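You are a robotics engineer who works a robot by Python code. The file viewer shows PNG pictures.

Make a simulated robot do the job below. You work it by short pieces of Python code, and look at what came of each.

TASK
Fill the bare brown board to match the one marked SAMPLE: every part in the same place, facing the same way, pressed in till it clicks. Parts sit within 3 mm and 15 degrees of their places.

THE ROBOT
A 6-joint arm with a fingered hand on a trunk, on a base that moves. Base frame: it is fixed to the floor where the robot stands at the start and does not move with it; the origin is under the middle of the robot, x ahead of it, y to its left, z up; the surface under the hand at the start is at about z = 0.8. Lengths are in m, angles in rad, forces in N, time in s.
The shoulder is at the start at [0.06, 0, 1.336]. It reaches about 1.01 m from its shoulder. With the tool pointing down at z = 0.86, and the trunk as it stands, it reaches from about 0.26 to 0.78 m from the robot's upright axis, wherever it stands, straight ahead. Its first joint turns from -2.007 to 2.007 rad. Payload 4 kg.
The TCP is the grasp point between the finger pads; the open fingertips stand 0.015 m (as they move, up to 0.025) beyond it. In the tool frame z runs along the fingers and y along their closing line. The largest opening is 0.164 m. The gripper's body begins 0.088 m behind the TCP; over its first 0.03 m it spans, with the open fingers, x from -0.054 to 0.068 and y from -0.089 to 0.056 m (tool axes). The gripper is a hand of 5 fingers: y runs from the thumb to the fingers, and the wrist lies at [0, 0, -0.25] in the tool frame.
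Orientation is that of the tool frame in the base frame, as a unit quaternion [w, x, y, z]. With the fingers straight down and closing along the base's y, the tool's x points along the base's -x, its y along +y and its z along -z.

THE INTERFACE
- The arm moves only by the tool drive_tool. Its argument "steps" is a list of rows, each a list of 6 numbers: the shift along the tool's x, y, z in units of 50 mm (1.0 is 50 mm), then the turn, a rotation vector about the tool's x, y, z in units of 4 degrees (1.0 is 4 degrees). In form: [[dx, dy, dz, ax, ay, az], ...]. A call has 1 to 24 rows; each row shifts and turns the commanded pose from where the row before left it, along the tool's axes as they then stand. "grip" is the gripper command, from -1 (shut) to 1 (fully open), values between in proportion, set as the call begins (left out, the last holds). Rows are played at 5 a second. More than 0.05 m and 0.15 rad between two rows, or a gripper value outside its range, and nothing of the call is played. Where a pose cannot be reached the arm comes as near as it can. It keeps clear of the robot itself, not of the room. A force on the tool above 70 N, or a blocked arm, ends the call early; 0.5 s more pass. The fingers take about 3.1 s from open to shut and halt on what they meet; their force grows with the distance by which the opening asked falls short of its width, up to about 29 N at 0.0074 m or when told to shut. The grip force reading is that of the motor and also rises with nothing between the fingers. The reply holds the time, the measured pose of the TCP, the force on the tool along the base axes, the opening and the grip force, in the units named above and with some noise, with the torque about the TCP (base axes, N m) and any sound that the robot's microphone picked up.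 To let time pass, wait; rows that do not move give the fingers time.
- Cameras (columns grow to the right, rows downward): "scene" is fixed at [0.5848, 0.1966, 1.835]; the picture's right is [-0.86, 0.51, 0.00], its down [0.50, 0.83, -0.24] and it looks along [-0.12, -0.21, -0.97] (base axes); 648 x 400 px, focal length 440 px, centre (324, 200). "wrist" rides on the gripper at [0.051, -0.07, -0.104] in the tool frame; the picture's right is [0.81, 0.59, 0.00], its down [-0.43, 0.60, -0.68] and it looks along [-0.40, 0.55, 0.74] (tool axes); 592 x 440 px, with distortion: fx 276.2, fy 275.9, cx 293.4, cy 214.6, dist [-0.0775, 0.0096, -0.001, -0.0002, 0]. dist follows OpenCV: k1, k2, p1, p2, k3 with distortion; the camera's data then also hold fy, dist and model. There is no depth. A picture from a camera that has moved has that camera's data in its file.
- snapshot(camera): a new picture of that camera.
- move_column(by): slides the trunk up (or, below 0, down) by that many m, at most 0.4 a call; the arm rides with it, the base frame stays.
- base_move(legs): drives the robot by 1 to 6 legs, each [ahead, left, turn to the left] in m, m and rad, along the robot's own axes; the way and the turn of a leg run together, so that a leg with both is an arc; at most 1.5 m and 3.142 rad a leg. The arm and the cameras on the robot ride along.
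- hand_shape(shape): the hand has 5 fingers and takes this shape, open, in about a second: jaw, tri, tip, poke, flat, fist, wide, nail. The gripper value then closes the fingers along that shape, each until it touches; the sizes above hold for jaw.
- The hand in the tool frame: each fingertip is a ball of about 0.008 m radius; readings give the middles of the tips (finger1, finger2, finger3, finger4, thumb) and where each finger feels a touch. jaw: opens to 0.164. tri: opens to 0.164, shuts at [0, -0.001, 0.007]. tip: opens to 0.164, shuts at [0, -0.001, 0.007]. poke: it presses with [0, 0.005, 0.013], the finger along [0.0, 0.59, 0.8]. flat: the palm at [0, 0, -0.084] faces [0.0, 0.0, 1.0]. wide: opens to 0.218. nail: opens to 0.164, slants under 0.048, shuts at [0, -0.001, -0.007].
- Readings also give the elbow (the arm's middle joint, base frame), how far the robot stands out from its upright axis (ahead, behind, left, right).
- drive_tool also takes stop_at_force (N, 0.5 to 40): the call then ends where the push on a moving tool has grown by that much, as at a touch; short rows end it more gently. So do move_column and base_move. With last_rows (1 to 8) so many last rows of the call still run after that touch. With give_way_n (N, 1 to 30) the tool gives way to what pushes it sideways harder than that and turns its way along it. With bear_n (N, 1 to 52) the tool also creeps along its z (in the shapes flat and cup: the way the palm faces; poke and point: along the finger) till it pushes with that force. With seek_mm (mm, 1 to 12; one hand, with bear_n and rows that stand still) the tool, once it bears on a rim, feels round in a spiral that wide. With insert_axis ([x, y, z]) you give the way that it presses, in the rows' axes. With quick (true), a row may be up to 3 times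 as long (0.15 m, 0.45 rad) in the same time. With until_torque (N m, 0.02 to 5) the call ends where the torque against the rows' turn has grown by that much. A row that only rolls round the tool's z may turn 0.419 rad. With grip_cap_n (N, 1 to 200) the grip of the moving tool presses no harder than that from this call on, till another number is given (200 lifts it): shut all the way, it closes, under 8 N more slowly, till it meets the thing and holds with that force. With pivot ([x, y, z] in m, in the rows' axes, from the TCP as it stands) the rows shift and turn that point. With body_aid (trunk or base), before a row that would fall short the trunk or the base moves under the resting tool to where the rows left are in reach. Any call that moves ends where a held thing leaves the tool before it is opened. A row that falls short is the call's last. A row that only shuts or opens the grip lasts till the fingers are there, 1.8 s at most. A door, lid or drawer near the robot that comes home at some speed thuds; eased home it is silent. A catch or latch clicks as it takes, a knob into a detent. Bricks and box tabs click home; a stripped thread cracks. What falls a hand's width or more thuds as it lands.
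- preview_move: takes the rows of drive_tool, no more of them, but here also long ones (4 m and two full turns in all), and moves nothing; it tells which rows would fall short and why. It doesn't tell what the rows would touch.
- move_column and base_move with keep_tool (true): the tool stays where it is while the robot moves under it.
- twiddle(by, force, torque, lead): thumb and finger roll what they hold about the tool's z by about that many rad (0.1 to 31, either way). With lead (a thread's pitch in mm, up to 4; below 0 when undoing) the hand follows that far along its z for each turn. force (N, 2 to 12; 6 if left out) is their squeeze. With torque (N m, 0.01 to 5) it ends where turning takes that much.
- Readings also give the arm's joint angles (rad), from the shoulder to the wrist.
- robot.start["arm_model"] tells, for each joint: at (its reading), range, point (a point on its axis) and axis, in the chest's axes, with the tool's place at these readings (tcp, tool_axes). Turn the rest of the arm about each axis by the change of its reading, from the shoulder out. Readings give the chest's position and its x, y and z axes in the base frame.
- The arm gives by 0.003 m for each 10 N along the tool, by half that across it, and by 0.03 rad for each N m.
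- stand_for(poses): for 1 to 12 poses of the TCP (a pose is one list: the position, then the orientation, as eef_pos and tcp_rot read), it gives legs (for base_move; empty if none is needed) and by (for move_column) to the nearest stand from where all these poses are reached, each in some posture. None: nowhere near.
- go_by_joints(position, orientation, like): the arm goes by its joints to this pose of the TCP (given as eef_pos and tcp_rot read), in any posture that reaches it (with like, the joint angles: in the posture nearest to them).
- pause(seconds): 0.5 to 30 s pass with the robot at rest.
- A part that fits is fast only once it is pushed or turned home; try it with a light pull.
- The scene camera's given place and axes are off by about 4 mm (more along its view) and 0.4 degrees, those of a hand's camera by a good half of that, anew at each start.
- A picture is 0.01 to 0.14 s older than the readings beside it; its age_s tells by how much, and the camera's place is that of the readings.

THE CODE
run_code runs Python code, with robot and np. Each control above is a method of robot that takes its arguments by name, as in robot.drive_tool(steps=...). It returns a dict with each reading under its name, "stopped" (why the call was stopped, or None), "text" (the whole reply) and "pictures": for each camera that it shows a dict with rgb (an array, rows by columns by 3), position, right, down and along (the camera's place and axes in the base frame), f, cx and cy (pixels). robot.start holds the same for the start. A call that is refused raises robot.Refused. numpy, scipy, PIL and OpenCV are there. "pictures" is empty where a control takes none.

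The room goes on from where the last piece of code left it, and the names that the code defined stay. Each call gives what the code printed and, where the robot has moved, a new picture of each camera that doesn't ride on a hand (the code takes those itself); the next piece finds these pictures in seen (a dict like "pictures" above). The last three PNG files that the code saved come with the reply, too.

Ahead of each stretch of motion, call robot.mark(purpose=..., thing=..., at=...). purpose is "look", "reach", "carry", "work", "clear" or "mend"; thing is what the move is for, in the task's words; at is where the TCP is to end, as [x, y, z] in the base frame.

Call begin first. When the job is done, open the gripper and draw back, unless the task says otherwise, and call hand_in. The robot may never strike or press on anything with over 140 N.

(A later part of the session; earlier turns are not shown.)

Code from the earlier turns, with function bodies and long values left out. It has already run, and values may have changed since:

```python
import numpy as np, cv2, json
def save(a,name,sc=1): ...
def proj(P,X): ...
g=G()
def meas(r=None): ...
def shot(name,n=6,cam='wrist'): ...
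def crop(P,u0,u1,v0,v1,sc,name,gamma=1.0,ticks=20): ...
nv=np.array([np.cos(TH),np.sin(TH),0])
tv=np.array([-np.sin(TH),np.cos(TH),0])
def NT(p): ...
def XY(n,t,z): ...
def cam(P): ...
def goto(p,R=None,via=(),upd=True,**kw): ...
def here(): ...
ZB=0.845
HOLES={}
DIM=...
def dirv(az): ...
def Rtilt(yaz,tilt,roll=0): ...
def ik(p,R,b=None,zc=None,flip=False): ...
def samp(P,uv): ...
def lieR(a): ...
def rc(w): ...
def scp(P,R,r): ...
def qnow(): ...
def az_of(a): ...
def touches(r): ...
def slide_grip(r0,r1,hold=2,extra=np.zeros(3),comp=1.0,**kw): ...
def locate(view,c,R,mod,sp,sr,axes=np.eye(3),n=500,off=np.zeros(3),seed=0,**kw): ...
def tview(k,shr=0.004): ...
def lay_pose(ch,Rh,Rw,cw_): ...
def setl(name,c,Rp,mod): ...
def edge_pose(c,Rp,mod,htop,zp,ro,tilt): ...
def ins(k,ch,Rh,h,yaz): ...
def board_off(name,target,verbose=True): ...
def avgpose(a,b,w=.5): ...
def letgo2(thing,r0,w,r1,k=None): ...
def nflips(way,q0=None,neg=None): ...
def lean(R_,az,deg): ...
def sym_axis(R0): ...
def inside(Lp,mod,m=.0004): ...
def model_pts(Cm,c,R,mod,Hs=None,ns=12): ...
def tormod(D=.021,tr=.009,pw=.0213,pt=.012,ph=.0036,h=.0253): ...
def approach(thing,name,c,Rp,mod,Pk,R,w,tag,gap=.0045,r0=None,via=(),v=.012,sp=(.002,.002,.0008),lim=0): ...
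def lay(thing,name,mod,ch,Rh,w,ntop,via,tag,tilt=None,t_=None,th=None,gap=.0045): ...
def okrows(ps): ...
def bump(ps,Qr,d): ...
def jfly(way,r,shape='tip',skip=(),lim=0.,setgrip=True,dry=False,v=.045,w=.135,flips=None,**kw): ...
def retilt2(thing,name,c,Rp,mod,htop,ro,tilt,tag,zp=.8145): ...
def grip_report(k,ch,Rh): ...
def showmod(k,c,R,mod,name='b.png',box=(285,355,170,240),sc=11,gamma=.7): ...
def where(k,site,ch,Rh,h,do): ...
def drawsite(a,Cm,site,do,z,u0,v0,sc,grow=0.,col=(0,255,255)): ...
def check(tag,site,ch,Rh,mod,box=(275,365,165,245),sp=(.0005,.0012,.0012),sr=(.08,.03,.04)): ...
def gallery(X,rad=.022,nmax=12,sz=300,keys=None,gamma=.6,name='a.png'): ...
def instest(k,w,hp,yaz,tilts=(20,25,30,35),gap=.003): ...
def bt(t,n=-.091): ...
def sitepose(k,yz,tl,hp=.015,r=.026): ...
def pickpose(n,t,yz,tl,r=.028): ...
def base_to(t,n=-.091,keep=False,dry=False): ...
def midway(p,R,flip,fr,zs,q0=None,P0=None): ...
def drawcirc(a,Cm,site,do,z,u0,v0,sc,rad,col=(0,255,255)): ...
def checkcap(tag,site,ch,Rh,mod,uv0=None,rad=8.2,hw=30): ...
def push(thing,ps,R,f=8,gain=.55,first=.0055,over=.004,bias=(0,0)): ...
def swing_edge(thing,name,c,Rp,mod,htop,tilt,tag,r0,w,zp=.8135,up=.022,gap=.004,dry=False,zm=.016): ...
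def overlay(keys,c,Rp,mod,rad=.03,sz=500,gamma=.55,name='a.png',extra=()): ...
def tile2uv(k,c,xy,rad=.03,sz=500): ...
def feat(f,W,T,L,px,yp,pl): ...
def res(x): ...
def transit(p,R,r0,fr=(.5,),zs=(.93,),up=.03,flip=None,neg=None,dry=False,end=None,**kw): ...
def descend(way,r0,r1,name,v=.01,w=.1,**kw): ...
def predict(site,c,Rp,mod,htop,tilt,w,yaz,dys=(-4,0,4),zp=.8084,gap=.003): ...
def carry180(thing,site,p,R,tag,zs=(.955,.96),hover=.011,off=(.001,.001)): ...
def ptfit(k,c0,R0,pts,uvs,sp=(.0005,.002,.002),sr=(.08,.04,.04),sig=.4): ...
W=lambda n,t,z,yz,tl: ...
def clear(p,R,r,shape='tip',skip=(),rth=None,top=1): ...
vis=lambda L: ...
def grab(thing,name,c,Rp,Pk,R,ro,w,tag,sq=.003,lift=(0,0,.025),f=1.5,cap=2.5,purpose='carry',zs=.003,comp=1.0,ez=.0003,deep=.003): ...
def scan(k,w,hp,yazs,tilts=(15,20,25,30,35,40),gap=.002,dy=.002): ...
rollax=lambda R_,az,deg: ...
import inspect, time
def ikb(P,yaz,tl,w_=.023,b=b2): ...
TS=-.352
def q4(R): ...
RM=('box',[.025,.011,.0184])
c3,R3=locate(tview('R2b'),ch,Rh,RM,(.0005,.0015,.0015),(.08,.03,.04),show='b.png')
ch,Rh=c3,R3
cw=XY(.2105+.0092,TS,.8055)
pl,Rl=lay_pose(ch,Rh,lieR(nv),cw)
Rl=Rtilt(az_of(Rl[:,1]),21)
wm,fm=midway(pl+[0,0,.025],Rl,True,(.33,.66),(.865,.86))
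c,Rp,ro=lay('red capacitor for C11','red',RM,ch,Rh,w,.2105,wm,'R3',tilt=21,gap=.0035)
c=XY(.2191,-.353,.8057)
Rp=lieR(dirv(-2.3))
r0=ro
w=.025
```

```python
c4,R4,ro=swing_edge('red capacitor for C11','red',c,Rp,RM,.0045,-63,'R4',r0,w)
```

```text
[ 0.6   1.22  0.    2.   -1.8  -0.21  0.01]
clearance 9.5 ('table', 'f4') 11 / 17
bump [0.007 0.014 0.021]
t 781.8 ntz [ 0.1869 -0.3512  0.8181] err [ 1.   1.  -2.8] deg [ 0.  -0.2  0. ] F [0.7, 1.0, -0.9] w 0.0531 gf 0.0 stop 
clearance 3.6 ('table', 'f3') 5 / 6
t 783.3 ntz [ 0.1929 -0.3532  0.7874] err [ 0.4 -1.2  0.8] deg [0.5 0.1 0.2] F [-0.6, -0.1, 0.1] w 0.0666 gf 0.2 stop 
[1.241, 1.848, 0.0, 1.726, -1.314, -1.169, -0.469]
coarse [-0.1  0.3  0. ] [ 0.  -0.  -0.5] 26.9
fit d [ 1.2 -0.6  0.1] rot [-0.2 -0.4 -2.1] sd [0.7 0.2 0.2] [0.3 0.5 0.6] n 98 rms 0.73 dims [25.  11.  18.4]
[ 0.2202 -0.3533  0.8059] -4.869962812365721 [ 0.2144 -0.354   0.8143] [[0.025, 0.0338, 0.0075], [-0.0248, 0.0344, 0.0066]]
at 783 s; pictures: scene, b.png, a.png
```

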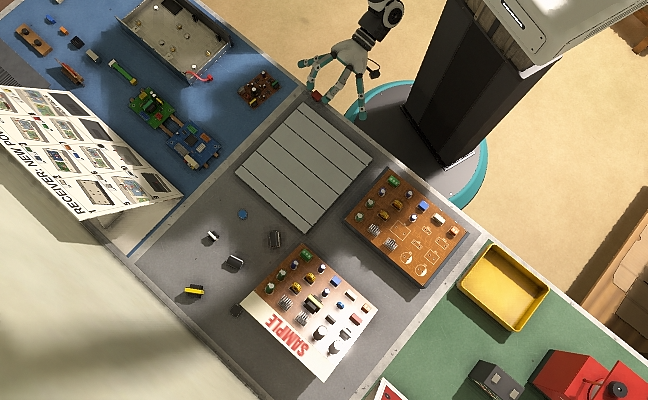

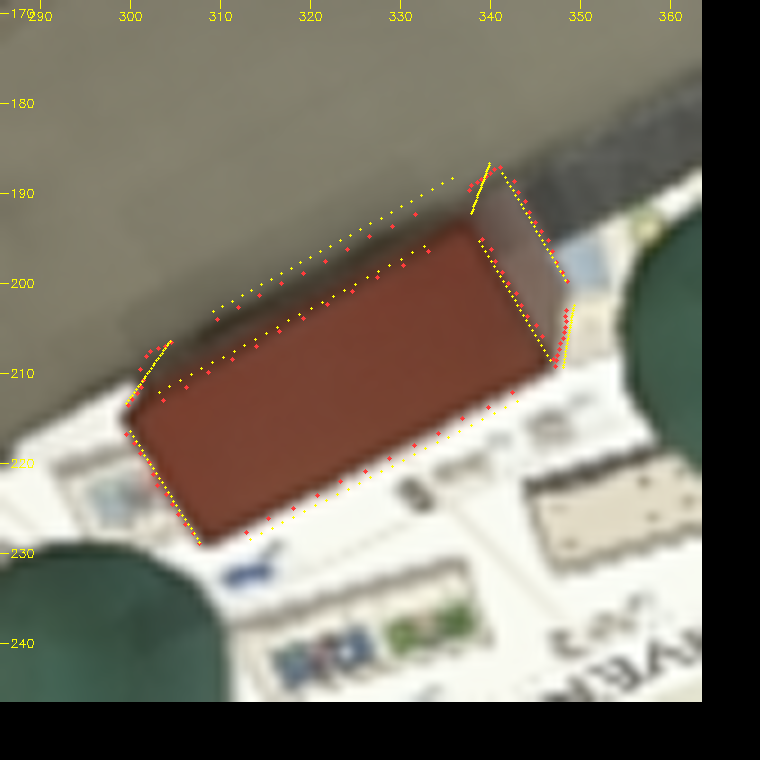

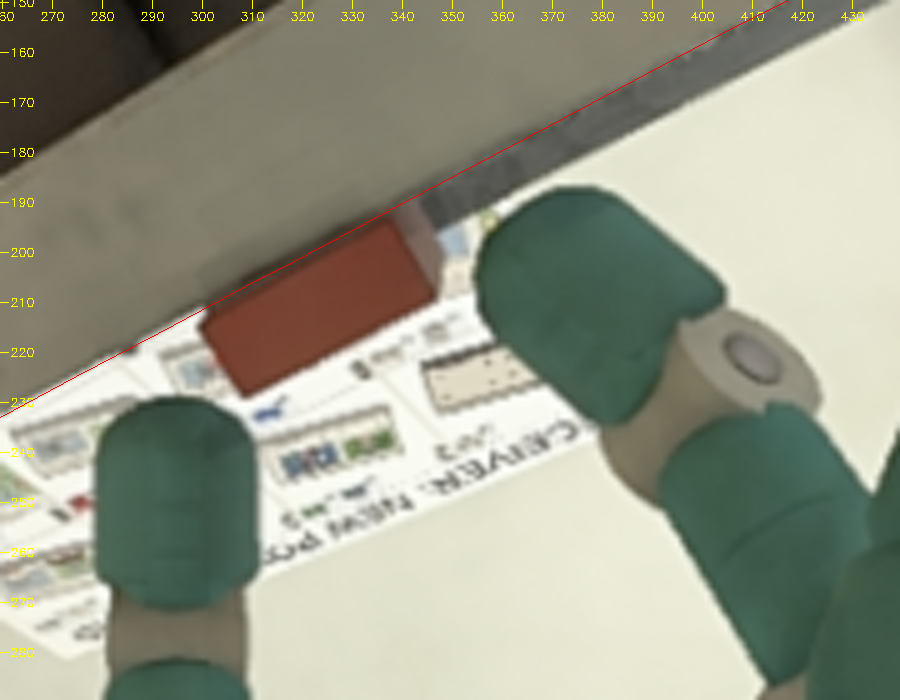

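```python
RM=('box',[.0253,.0102,.0186]); DIM['C11']=(25.3,10.2,18.6); w=.0253
c=XY(.2195,-.3533,.8053); Rp=lieR(dirv(-3)); setl('red',c,Rp,RM)
Pk,R,p=edge_pose(c,Rp,RM,.0045,.8078,ro,-63)
robot.mark(purpose='reach',thing='red capacitor for C11',at=list(scp(Pk,R,rc(w))))
ch,Rh=grab('red capacitor for C11','red',c,Rp,Pk,R,ro,w,'R5',sq=.003,cap=18,comp=.6,ez=0,deep=.002,lift=(.003,0,.009))
c3,R3=locate(tview('R5b'),ch,Rh,RM,(.0005,.0015,.0015),(.08,.03,.04),show='b.png'); grip_report('R5b',c3,R3); print([NT((g.R@R3)[:,i]).round(3) for i in range(3)])
```

```text
t 784.0 ntz [ 0.1929 -0.3504  0.7835] err [-0.7  1.4 -0.4] deg [ 0.1 -0.2  0.1] F [0.8, 0.0, -0.7] w 0.0666 gf 0.0 stop 
t 785.3 ntz [ 0.1943 -0.3526  0.7883] err [-0.6 -0.8  0.5] deg [ 0.1 -0.2  0.1] F [0.7, 0.7, 0.0] w 0.0558 gf 0.1 stop 
    mean force: [0.21, -0.38, 0.6]
t 786.9 ntz [ 0.1956 -0.3523  0.7826] err [ 1.1  0.7 -5.7] deg [ 0.1 -0.2  0.1] F [-0.5, -0.3, 2.0] w 0.057 gf 0.0 stop stopped in row 5: the force on the tool changed by as much a
    touch: [-, [0.0227, 0.0238, 0.0104], [-0.0234, 0.0249, 0.0124], -, -]
pinch pt [ 0.2151 -0.3533  0.8056] want [ 0.2147 -0.353   0.8078]
t 788.0 ntz [ 0.1972 -0.3525  0.7868] err [0.7 0.1 2.4] deg [ 0.2 -0.4  0.1] F [1.4, -0.2, 6.0] w 0.0507 gf 11.5 stop 
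    mean force: [0.93, 0.04, 3.67]
    touch: [-, [0.0193, 0.0229, 0.0114], [-0.019, 0.0228, 0.0115], -, -]
t 789.1 ntz [ 0.1997 -0.3514  0.7948] err [-0.1  0.9  1.4] deg [ 0.1 -0.1  0. ] F [0.3, 0.0, -0.7] w 0.0473 gf 0.1 stop 
    touch: [-, [0.0125, 0.0265, 0.0067], [-0.0125, 0.0268, 0.0072], -, -]
[[0.0198, 0.0263, 0.0072], [-0.0201, 0.0261, 0.0072]] [0.0002, -0.0322, 0.0067]
coarse [ 0.2 -0.3  2. ] [-0.4 -1.4 -0.9] 27.0
fit d [ 0.1  0.1 -0.3] rot [-0.2  1.  -0.4] sd [0.2 0.4 0.5] [0.5 0.6 0.5] n 79 rms 0.47 dims [25.3 10.2 18.6]
balls in part frame (mm) [[-19.1, 3.3, 5.5], [20.8, 2.2, 5.6]]
[array([-0.051, -0.998,  0.023]), array([-0.002,  0.023,  1.   ]), array([-0.999,  0.051, -0.003])]
at 789 s; pictures: scene, a.png, b.png
```

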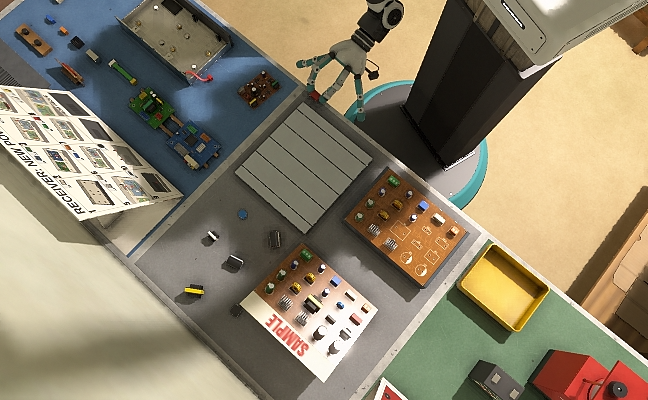

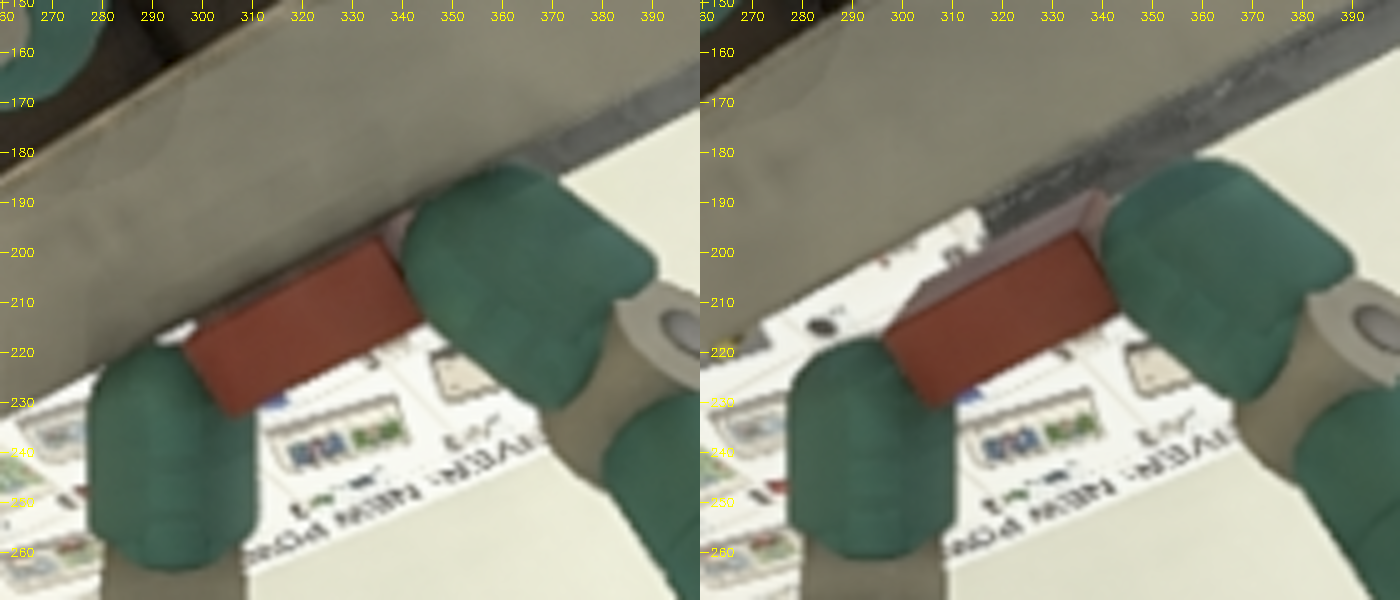

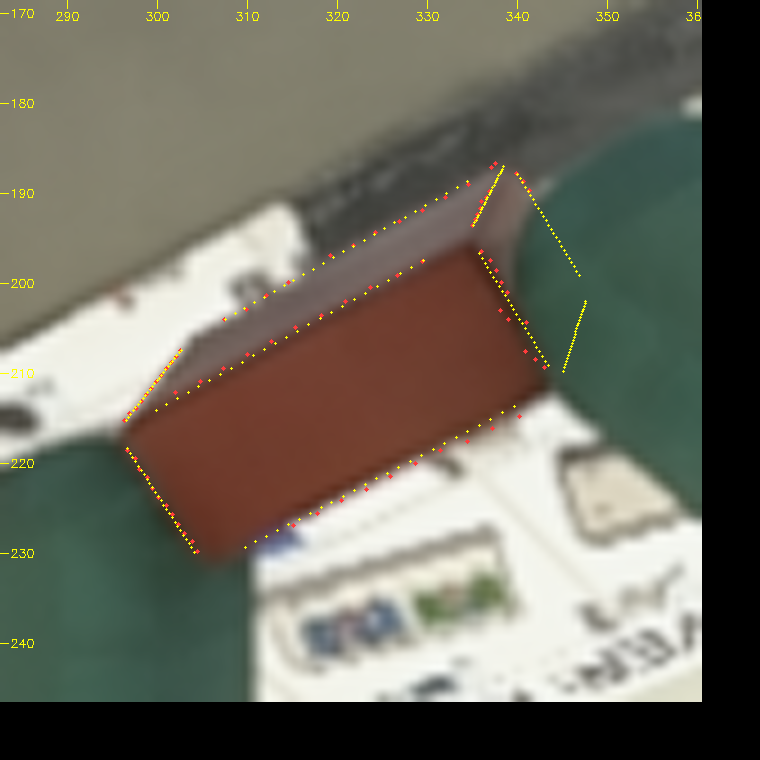

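```python
g.rf=rc(w)-.005; r=slide_grip(g.rl,g.rf,hold=5,comp=1.0); print(r['fingertips'][1:3],r['fingertips'][4]); time.sleep(.5)
P=shot('R6',6); ch,Rh=locate(tview('R6'),c3+[0,-.0016,0],R3,RM,(.0005,.001,.001),(.06,.02,.03),show='b.png'); grip_report('R6',ch,Rh)
p,R=ins('C11',ch,Rh,.0186,0); r1=rc(w+.006); print(clear(p,R,g.rf,top=3),clear(p-R[:,1]*.809*(r1-g.rf),R,r1,top=3),ik(p,R).round(2))
```

```text
t 790.9 ntz [ 0.2002 -0.3527  0.7956] err [ 0.1 -1.3 -0.6] deg [ 0.1 -0.1  0. ] F [-0.5, -0.8, 0.2] w 0.0452 gf 0.0 stop 
    mean force: [-0.18, -0.07, 0.09]
    touch: [-, [0.0129, 0.0253, 0.0071], [-0.0123, 0.0279, 0.0074], -, -]
[[0.0182, 0.0261, 0.0072], [-0.0193, 0.0274, 0.006]] [0.0004, -0.03, 0.0064]
coarse [-0.2 -0.1 -0.1] [-0.1 -0.5 -0.4] 26.5
fit d [-0.  0.  0.] rot [ 2.4 -0.4  0.4] sd [0.2 0.3 0.5] [0.5 0.5 0.4] n 79 rms 0.4 dims [25.3 10.2 18.6]
balls in part frame (mm) [[-17.6, 4.4, 5.1], [19.9, 5.0, 5.2]]
ins yaz -1.5 tilt 24.8 roll 0.6 pinch h 15.1
[(7.9, 'holder', 'f3'), (12.6, 'bJ16', 'th'), (25.8, 'bF17', 'f3')] [(7.8, 'holder', 'f3'), (24.7, 'bF17', 'f3'), (26.0, 'bJ16', 'th')] [-0.82  1.31  0.    1.5   0.35  0.73  0.24]
at 791 s; pictures: scene, b.png
```

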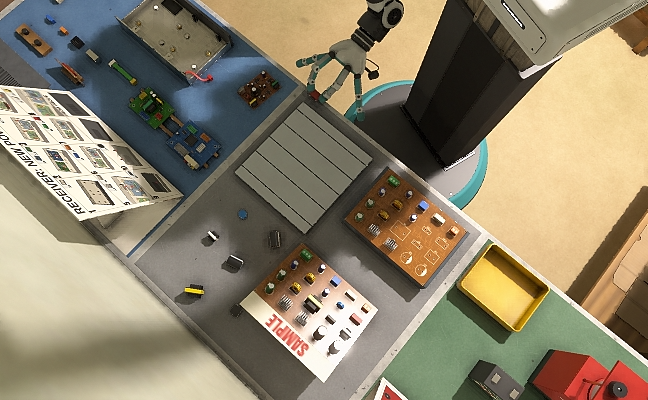

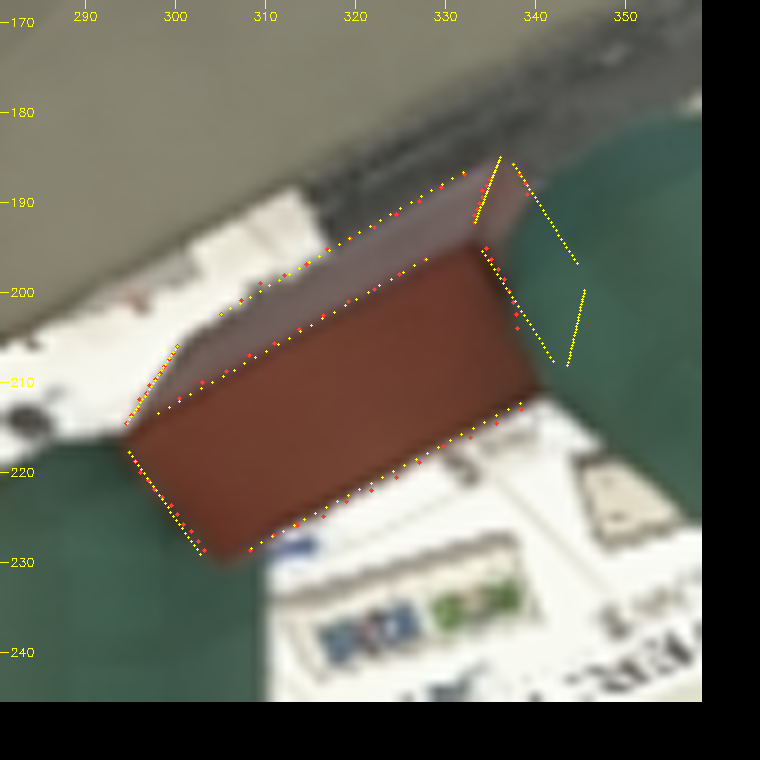

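```python
F=[]
for i in range(3):
    r=robot.pause(seconds=.5); g.last=r; F.append(r['fingertips'][1:3]); print(r['fingertips'][1:3],touches(r))
P=shot('R7',6); c3,R3=locate(tview('R7'),ch,Rh,RM,(.0005,.001,.001),(.06,.02,.03),show='b.png'); print((((np.mean(F,0)-c3)@R3)*1e3).round(1),g.rf*.809)
```

```text
[[0.0197, 0.0233, 0.0072], [-0.0196, 0.0242, 0.0072]] touch: [-, [0.013, 0.0245, 0.0071], [-0.0127, 0.0235, 0.0065], -, -]
[[0.0197, 0.0233, 0.0072], [-0.0196, 0.0242, 0.0072]] touch: [-, [0.0133, 0.0235, 0.0069], [-0.0134, 0.0249, 0.0064], -, -]
[[0.0197, 0.0233, 0.0072], [-0.0192, 0.0252, 0.0059]] touch: [-, [0.0135, 0.0236, 0.0077], [-0.0127, 0.0234, 0.0063], -, -]
coarse [0.  0.1 0.7] [ 0.9 -0.8 -0.1] 26.7
fit d [ 0.1  0.  -0.4] rot [-0.3 -0.3  0.3] sd [0.2 0.4 0.5] [0.5 0.6 0.5] n 78 rms 0.53 dims [25.3 10.2 18.6]
[[-19.    1.9   7. ]
 [ 20.2   1.8   5.7]] 0.02436630952380953
at 793 s; pictures: scene, b.png
```

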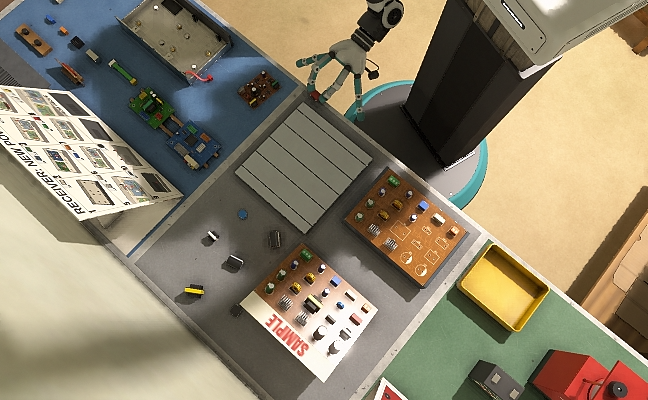

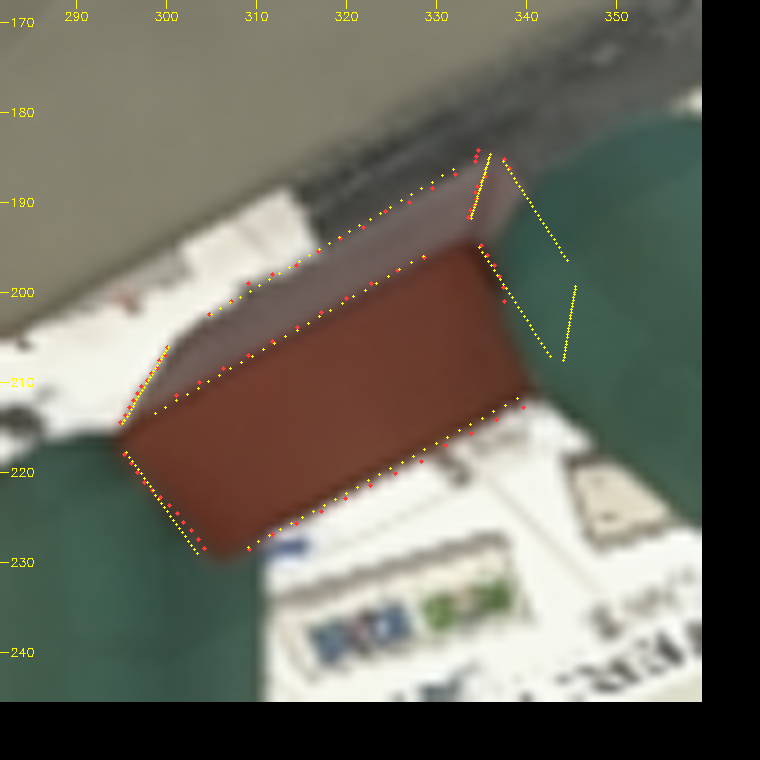

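```python
ch,Rh=avgpose((ch,Rh),(c3,R3))
ims=[]
for k in('Q7','Q9','Q11','G8'):
    Cm=cam(k); do=board_off(k,'C11',False); n_,t_,s_=HOLES['C11']; res=.00008
    yy,xx=np.mgrid[-150:151,-220:221]*res; X=XY(n_,t_,ZB)+do-yy[...,None]*nv-xx[...,None]*tv
    im=(255*(np.clip(samp(Cm,proj(Cm,X)),0,255)/255)**.7).astype(np.uint8).copy()
    for s in(-1,1): cv2.drawMarker(im,(int(220+s*s_/2/res),150),(0,255,255),0,10,1)
    cv2.putText(im,k,(4,14),0,.5,(255,255,0),1); ims.append(im)
save(np.vstack([np.hstack(ims[:2]),np.hstack(ims[2:])]),'a.png')
```

```text
at 793 s; pictures: a.png
```

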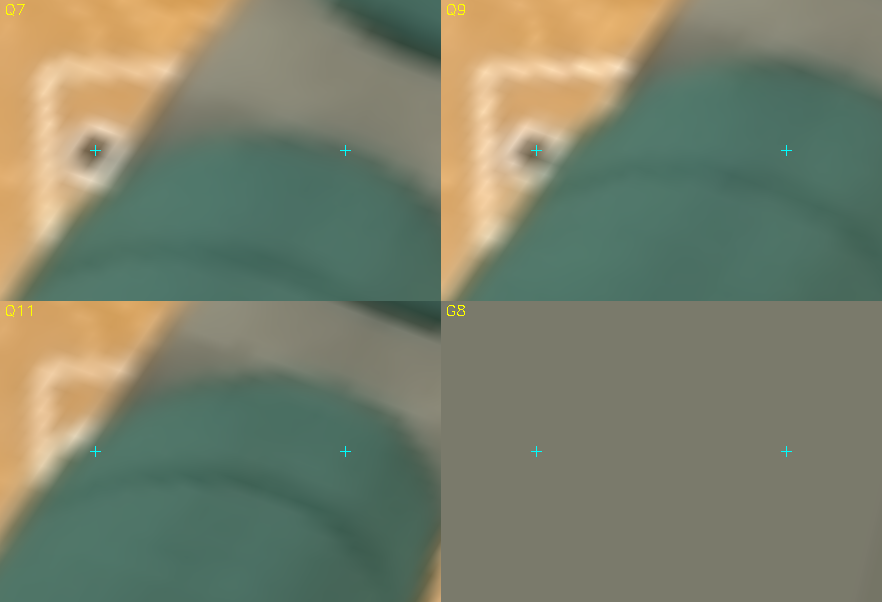

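```python
def carry0(thing,site,p,R,tag,zs=(.925,.93),hover=.011,off=(.0015,.0015),up=.035,flip=False):
    robot.mark(purpose='carry',thing=thing,at=list(p)); o=XY(off[0],off[1],0)
    way,fl=midway(p+[0,0,up],R,flip,(.35,.75),zs)
    way=[(here()+XY(0,0,.03),g.R)]+way+[(p+o+[0,0,up],R),(p+o+[0,0,hover],R)]; fl=nflips(way[:1])+fl+[flip,flip]
    r=jfly(way,g.rf,flips=fl,w=.149,setgrip=False); print(r['joint angles'])
    if r['stopped'] or not touches(r): return r,None
    P=shot(tag,6); do=board_off(tag,site); return r,do
p,R=ins('C11',ch,Rh,.0186,0)
r,do=carry0('red capacitor for C11','C11',p,R,'R8')
if do is not None: where('R8','C11',ch,Rh,.0186,do); c3,R3,do=check('R8','C11',ch,Rh,RM)
```

```text
ins yaz -1.3 tilt 24.5 roll 1.2 pinch h 15.2
[ 0.16  1.06  0.    2.4  -0.67 -0.53 -0.23]
[-0.73  0.97  0.    2.08 -0.04  0.25  0.06]
clearance 11.9 ('table', 'th') 0 / 18
t 797.8 ntz [0.3072 0.113  0.8889] err [ 1.1 -2.6  1.2] deg [0.1 0.1 0.4] F [0.4, -0.6, 0.1] w 0.0448 gf 0.0 stop 
    touch: [-, [0.0127, 0.0251, 0.0062], [-0.0135, 0.0245, 0.0073], -, -]
[-0.829, 1.258, 0.0, 1.569, 0.37, 0.71, 0.215]
board offset mm [1.28 1.63] [('C11', 1, [1.1, 1.9]), ('L6', -1, [1.5, 1.6]), ('V12', 1, [1.0, 1.4]), ('V12', -1, [1.5, 1.5]), ('D7', 1, [1.4, 1.1]), ('C1', -1, [1.6, 1.9]), ('T8', 1, [1.7, 0.9]), ('C2', -1, [1.9, 1.6]), ('T8', -1, [1.6, 0.7])]
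base [ 0.5 -2.8 12.2] pins [ 0.5 -2.8  8.2] lean n,t [ 0.  -0.1] yaw 0.2
coarse [ 0.  -0.2 -0.4] [-0.7  0.5  0.7] 27.0
fit d [ 0.5 -0.5 -0.8] rot [0.  1.  0.5] sd [0.3 0.5 0.7] [0.4 0.8 0.6] n 64 rms 0.42 dims [25.3 10.2 18.6]
balls in part frame (mm) [[-17.3, 3.2, 4.8], [18.3, 2.9, 5.5]]
base [ 0.4 -2.2 13.6] pins [ 0.5 -2.1  9.6] lean n,t [-0.6 -0.9] yaw -1.4
at 798 s; pictures: scene, b.png, a.png
```

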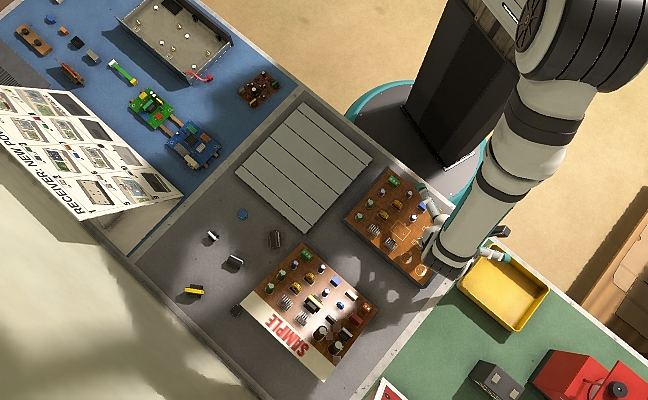

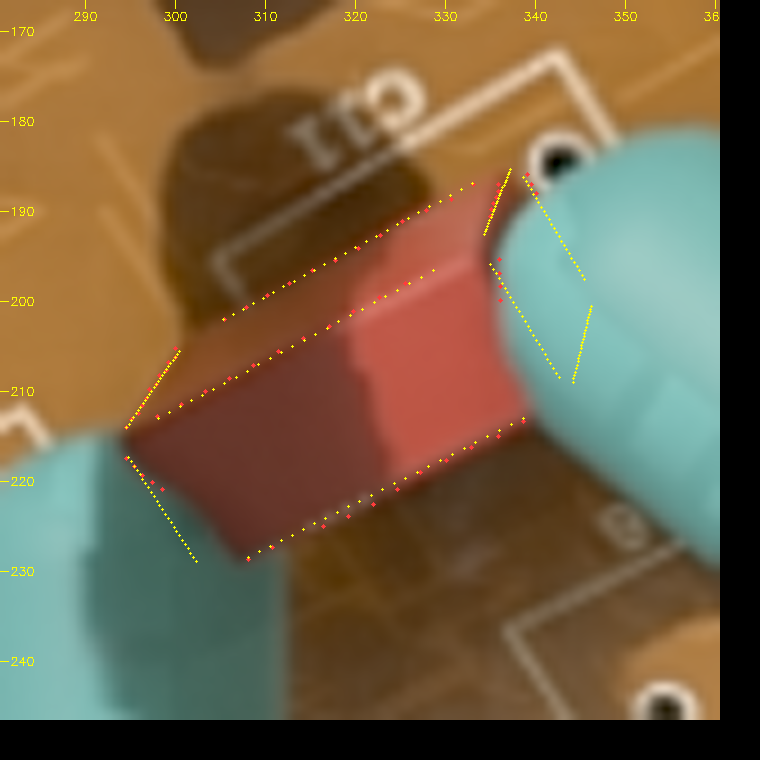

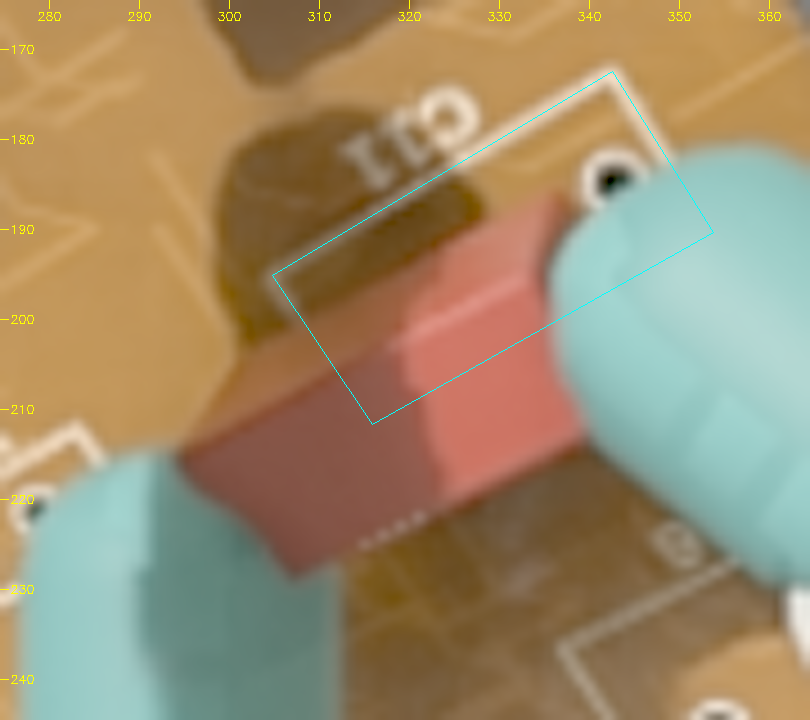

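```python
ch,Rh=avgpose((ch,Rh),(c3,R3),.4)
ps=here()-XY(.0004,-.0025,.0125)
r=goto(ps+XY(0,-.0013,.0064),R,v=.002,stop_at_force=2.5)
c3,R3,do=check('R9','C11',ch,Rh,RM,sp=(.0004,.0007,.0007),sr=(.03,.015,.015)); where('R9','C11',ch,Rh,.0186,do); print(NT(do)*1e3)
```

```text
t 799.3 ntz [0.3074 0.115  0.8824] err [ 0.2  1.  -0.4] deg [0.1 0.2 0.2] F [-0.2, 0.5, 0.5] w 0.0446 gf 0.1 stop 
    touch: [-, [0.0131, 0.0253, 0.0065], [-0.0127, 0.0251, 0.0065], -, -]
coarse [-0.1  0.1 -0.1] [ 0.2 -0.2 -0.1] 26.3
fit d [ 0.1  0.  -0.1] rot [-0.4 -0.5  1.3] sd [0.2 0.3 0.4] [0.5 0.6 0.6] n 60 rms 0.46 dims [25.3 10.2 18.6]
balls in part frame (mm) [[-17.5, 2.9, 6.0], [19.1, 2.8, 4.3]]
base [ 0.6 -2.   6.4] pins [ 0.6 -2.   2.4] lean n,t [-0.4  0.7] yaw -1.4
base [ 0.4 -1.8  6.2] pins [ 0.4 -1.7  2.2] lean n,t [-0.2 -0.4] yaw -0.5
[1.4916 2.8789 0.    ]
at 799 s; pictures: scene, b.png, a.png
```

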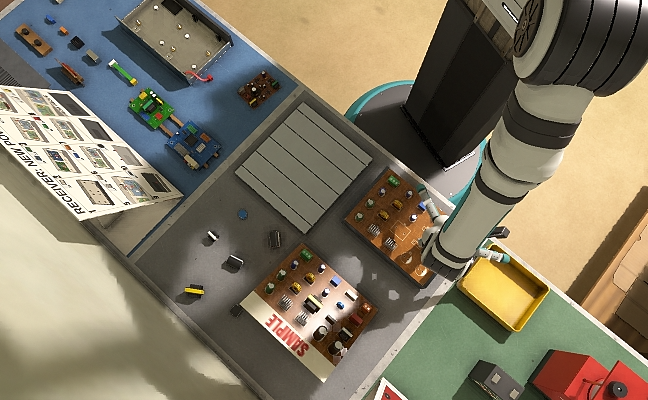

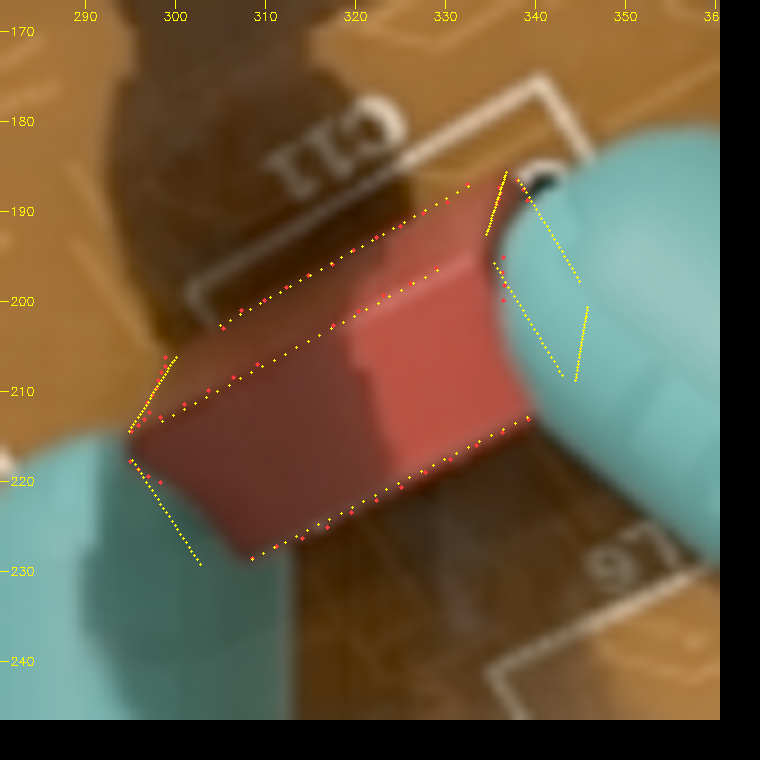

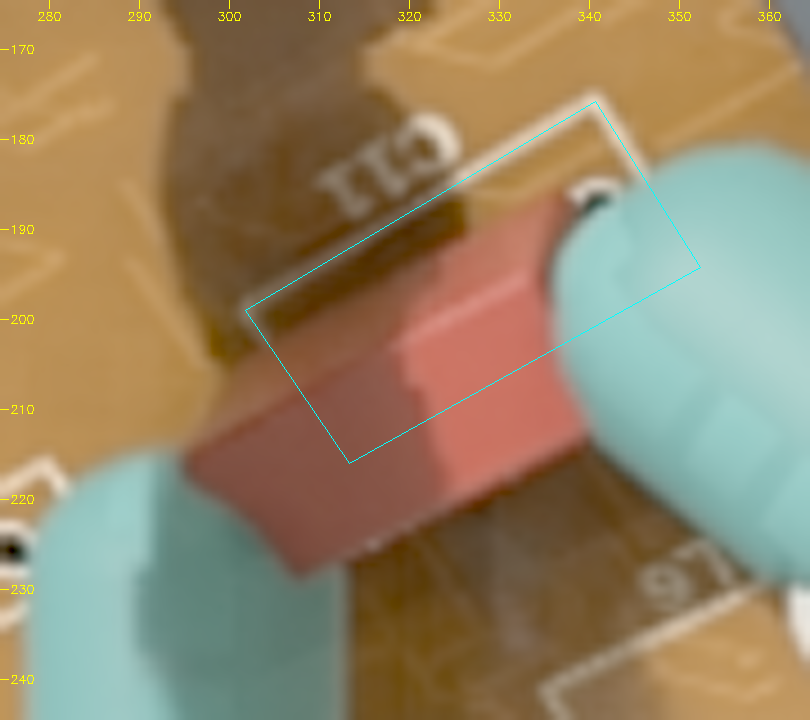

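```python
ps=here()-XY(.0007,-.0019,.0063)
r=push('red capacitor for C11',ps,R,2.5,over=-.001,gain=.9,first=.005)
c3,R3,do=check('R10','C11',ch,Rh,RM,sp=(.0004,.0007,.0007),sr=(.05,.015,.015)); where('R10','C11',ch,Rh,.0186,do); print(NT(do)*1e3)
```

```text
t 801.0 ntz [0.3053 0.1165 0.8766] err [-1.2 -0.6 -0.5] deg [0.  0.1 0.1] F [0.1, -0.7, 1.7] w 0.0446 gf 0.2 stop 
    touch: [-, [0.0136, 0.0244, 0.0067], [-0.0134, 0.0241, 0.0069], -, -]
vs seat (n,t,z mm) [-1.3 -0.4  0.5] no snap
coarse [-0.3 -0.2 -0.5] [-0.5 -0.3 -0.5] 25.0
fit d [ 0.2  0.  -0.1] rot [ 0.2 -0.1  0.9] sd [0.2 0.3 0.4] [0.5 0.6 0.5] n 52 rms 0.36 dims [25.3 10.2 18.6]
balls in part frame (mm) [[-17.3, 3.2, 6.4], [18.5, 1.8, 4.2]]
base [-0.1 -0.6  1. ] pins [-0.1 -0.6 -3. ] lean n,t [-0.4  0.2] yaw -0.7
base [-0.3 -0.4  0.4] pins [-0.3 -0.3 -3.6] lean n,t [-0.2 -0.4] yaw -0.5
[0.1168 2.9547 0.    ]
at 801 s; pictures: scene, b.png, a.png
```

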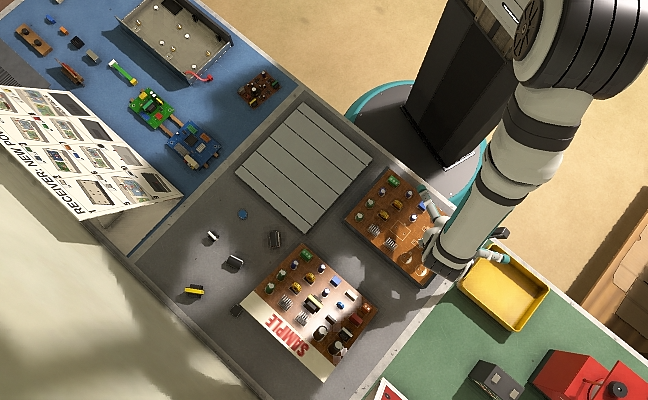

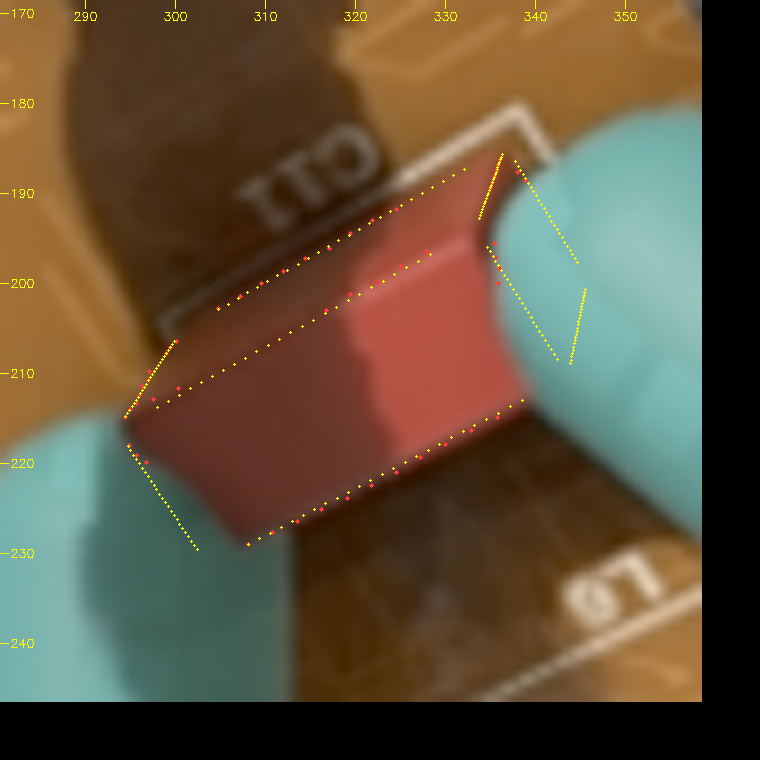

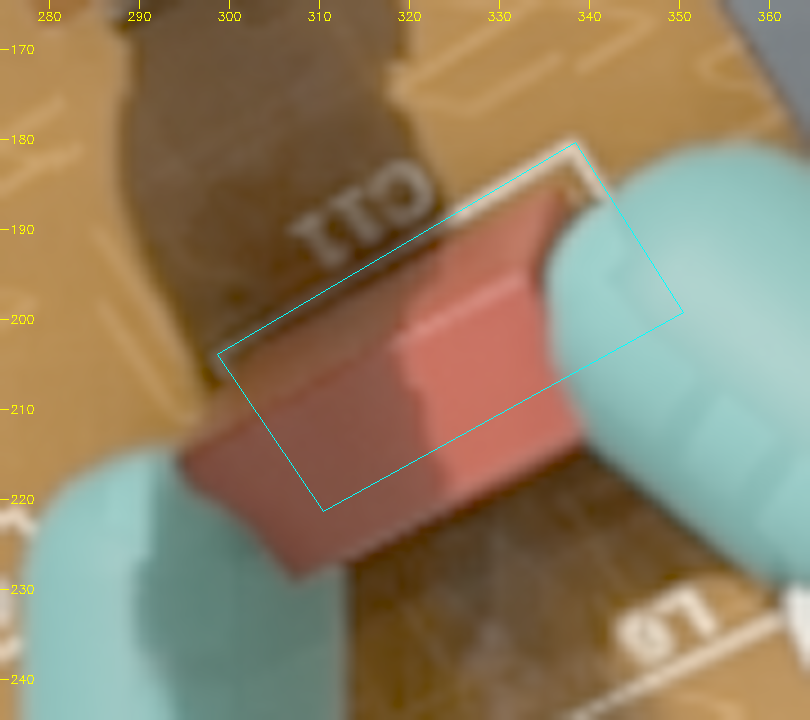

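```python
def press(thing,R,f=8,d=.007):
    z0=meas()[0][2]; robot.mark(purpose='work',thing=thing,at=list(here()-[0,0,.002]))
    r=goto(here()-[0,0,d],R,v=.0015,stop_at_force=f,upd=False); g.R=R
    print('sank',round((z0-meas()[0][2])*1e3,1),'SNAP' if 'snap' in r['text'] else 'no snap'); return r
r=press('red capacitor for C11',R)
c3,R3,do=check('R11','C11',ch,Rh,RM,sp=(.0004,.001,.001),sr=(.08,.015,.015))
```

```text
t 802.8 ntz [0.3072 0.1176 0.8758] err [ 0.2  1.  -1.3] deg [-0.2 -0.3  0.1] F [1.0, -0.4, 3.9] w 0.0438 gf 0.0 stop stopped in row 7: the force on the tool changed by as much a
    touch: [-, [0.0131, 0.0236, 0.0065], [-0.0126, 0.0235, 0.0081], -, -]
    heard: snap
sank 0.8 SNAP
coarse [-0.4 -0.9 -0.2] [ 0.6 -0.1 -0.5] 24.7
fit d [ 0.3 -0.4 -0.8] rot [ 0.4 -0.4  1.2] sd [0.3 0.5 0.6] [0.5 0.7 0.6] n 59 rms 0.5 dims [25.3 10.2 18.6]
balls in part frame (mm) [[-17.0, 2.0, 5.1], [18.7, 1.9, 4.9]]
base [-0.5  0.4  1.2] pins [-0.5  0.3 -2.8] lean n,t [0.4 0.4] yaw -1.0
at 803 s; pictures: scene, b.png, a.png
```

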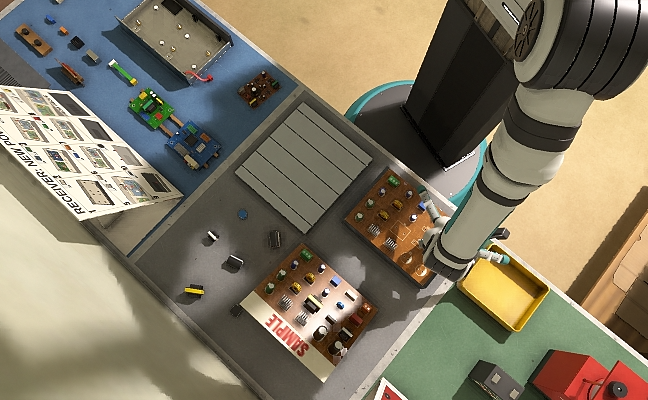

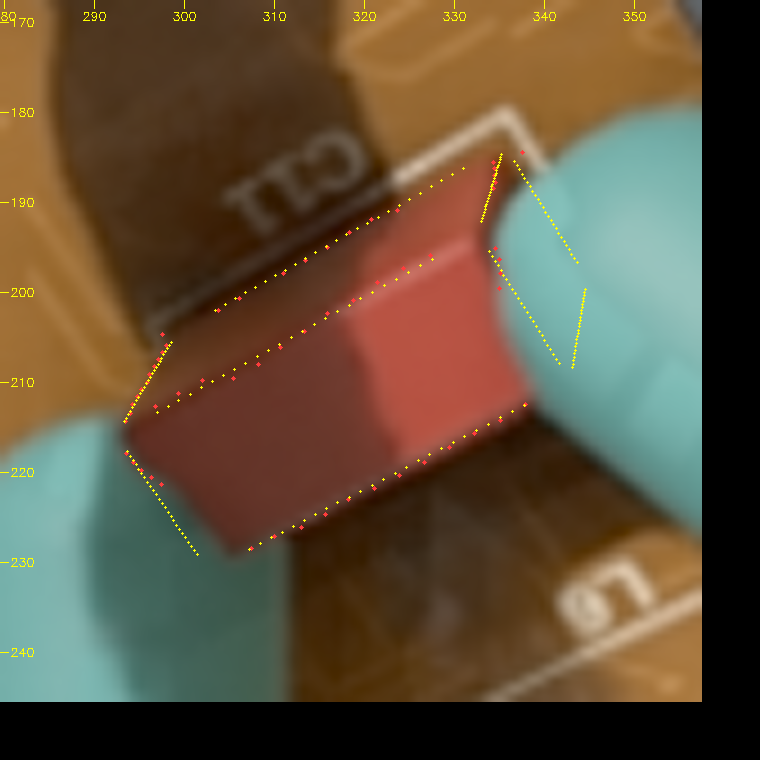

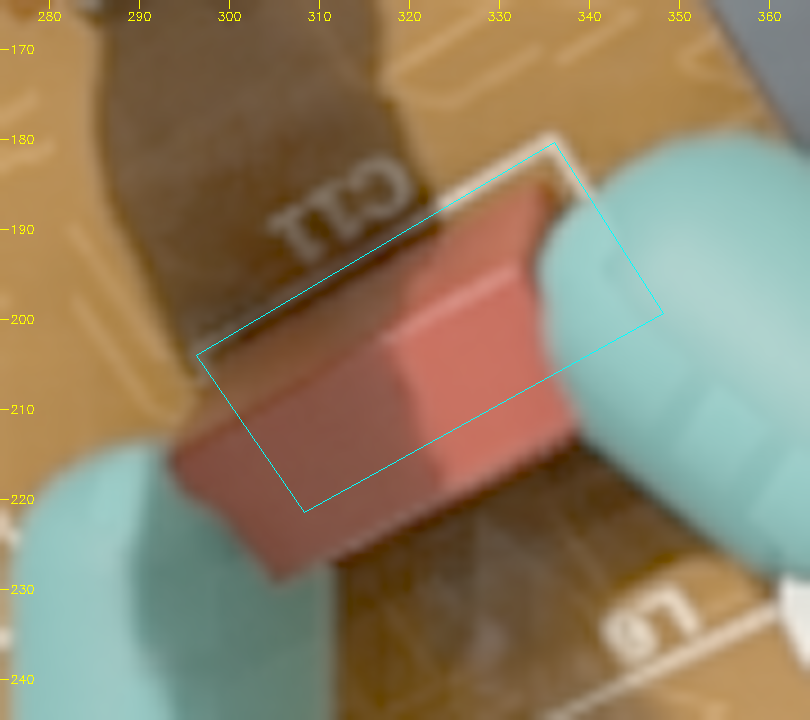

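```python
r1=rc(w+.007); r=letgo2('red capacitor for C11',g.rf,w,r1,'C11')
P=shot('R12',4); save(crop(P,260,380,160,260,8,None,.7,10),'b.png')
gallery(XY(.569,-.283,.803),rad=.025,nmax=8)
```

```text
t 803.9 ntz [0.3025 0.1175 0.8778] err [-1.3 -0.6 -0.4] deg [-0.2 -0.3  0.1] F [-0.5, 0.3, 2.5] w 0.0523 gf 0.1 stop 
    mean force: [-0.16, 0.43, 2.72]
    touch: [-, [0.0128, 0.0284, 0.0066], [-0.0128, 0.0289, 0.0073], -, -]
t 805.2 ntz [0.3001 0.1176 0.878 ] err [-0.9 -0.5 -2. ] deg [ 0.1 -0.2  0.3] F [0.9, 2.2, 1.5] w 0.057 gf 0.0 stop 
    mean force: [0.04, 1.13, 1.09]
    touch: [-, [0.0128, 0.0305, 0.007], [-0.0124, 0.0313, 0.0063], -, -]
t 806.2 ntz [0.2982 0.1167 0.8786] err [-1.5 -1.6 -1.9] deg [ 0.1 -0.1  0.1] F [0.0, 0.4, 0.2] w 0.0668 gf 0.0 stop 
    mean force: [0.13, 0.29, -0.01]
x [24.8 23.8] want 24.2 free no pop
at 806 s; pictures: scene, b.png, a.png
```

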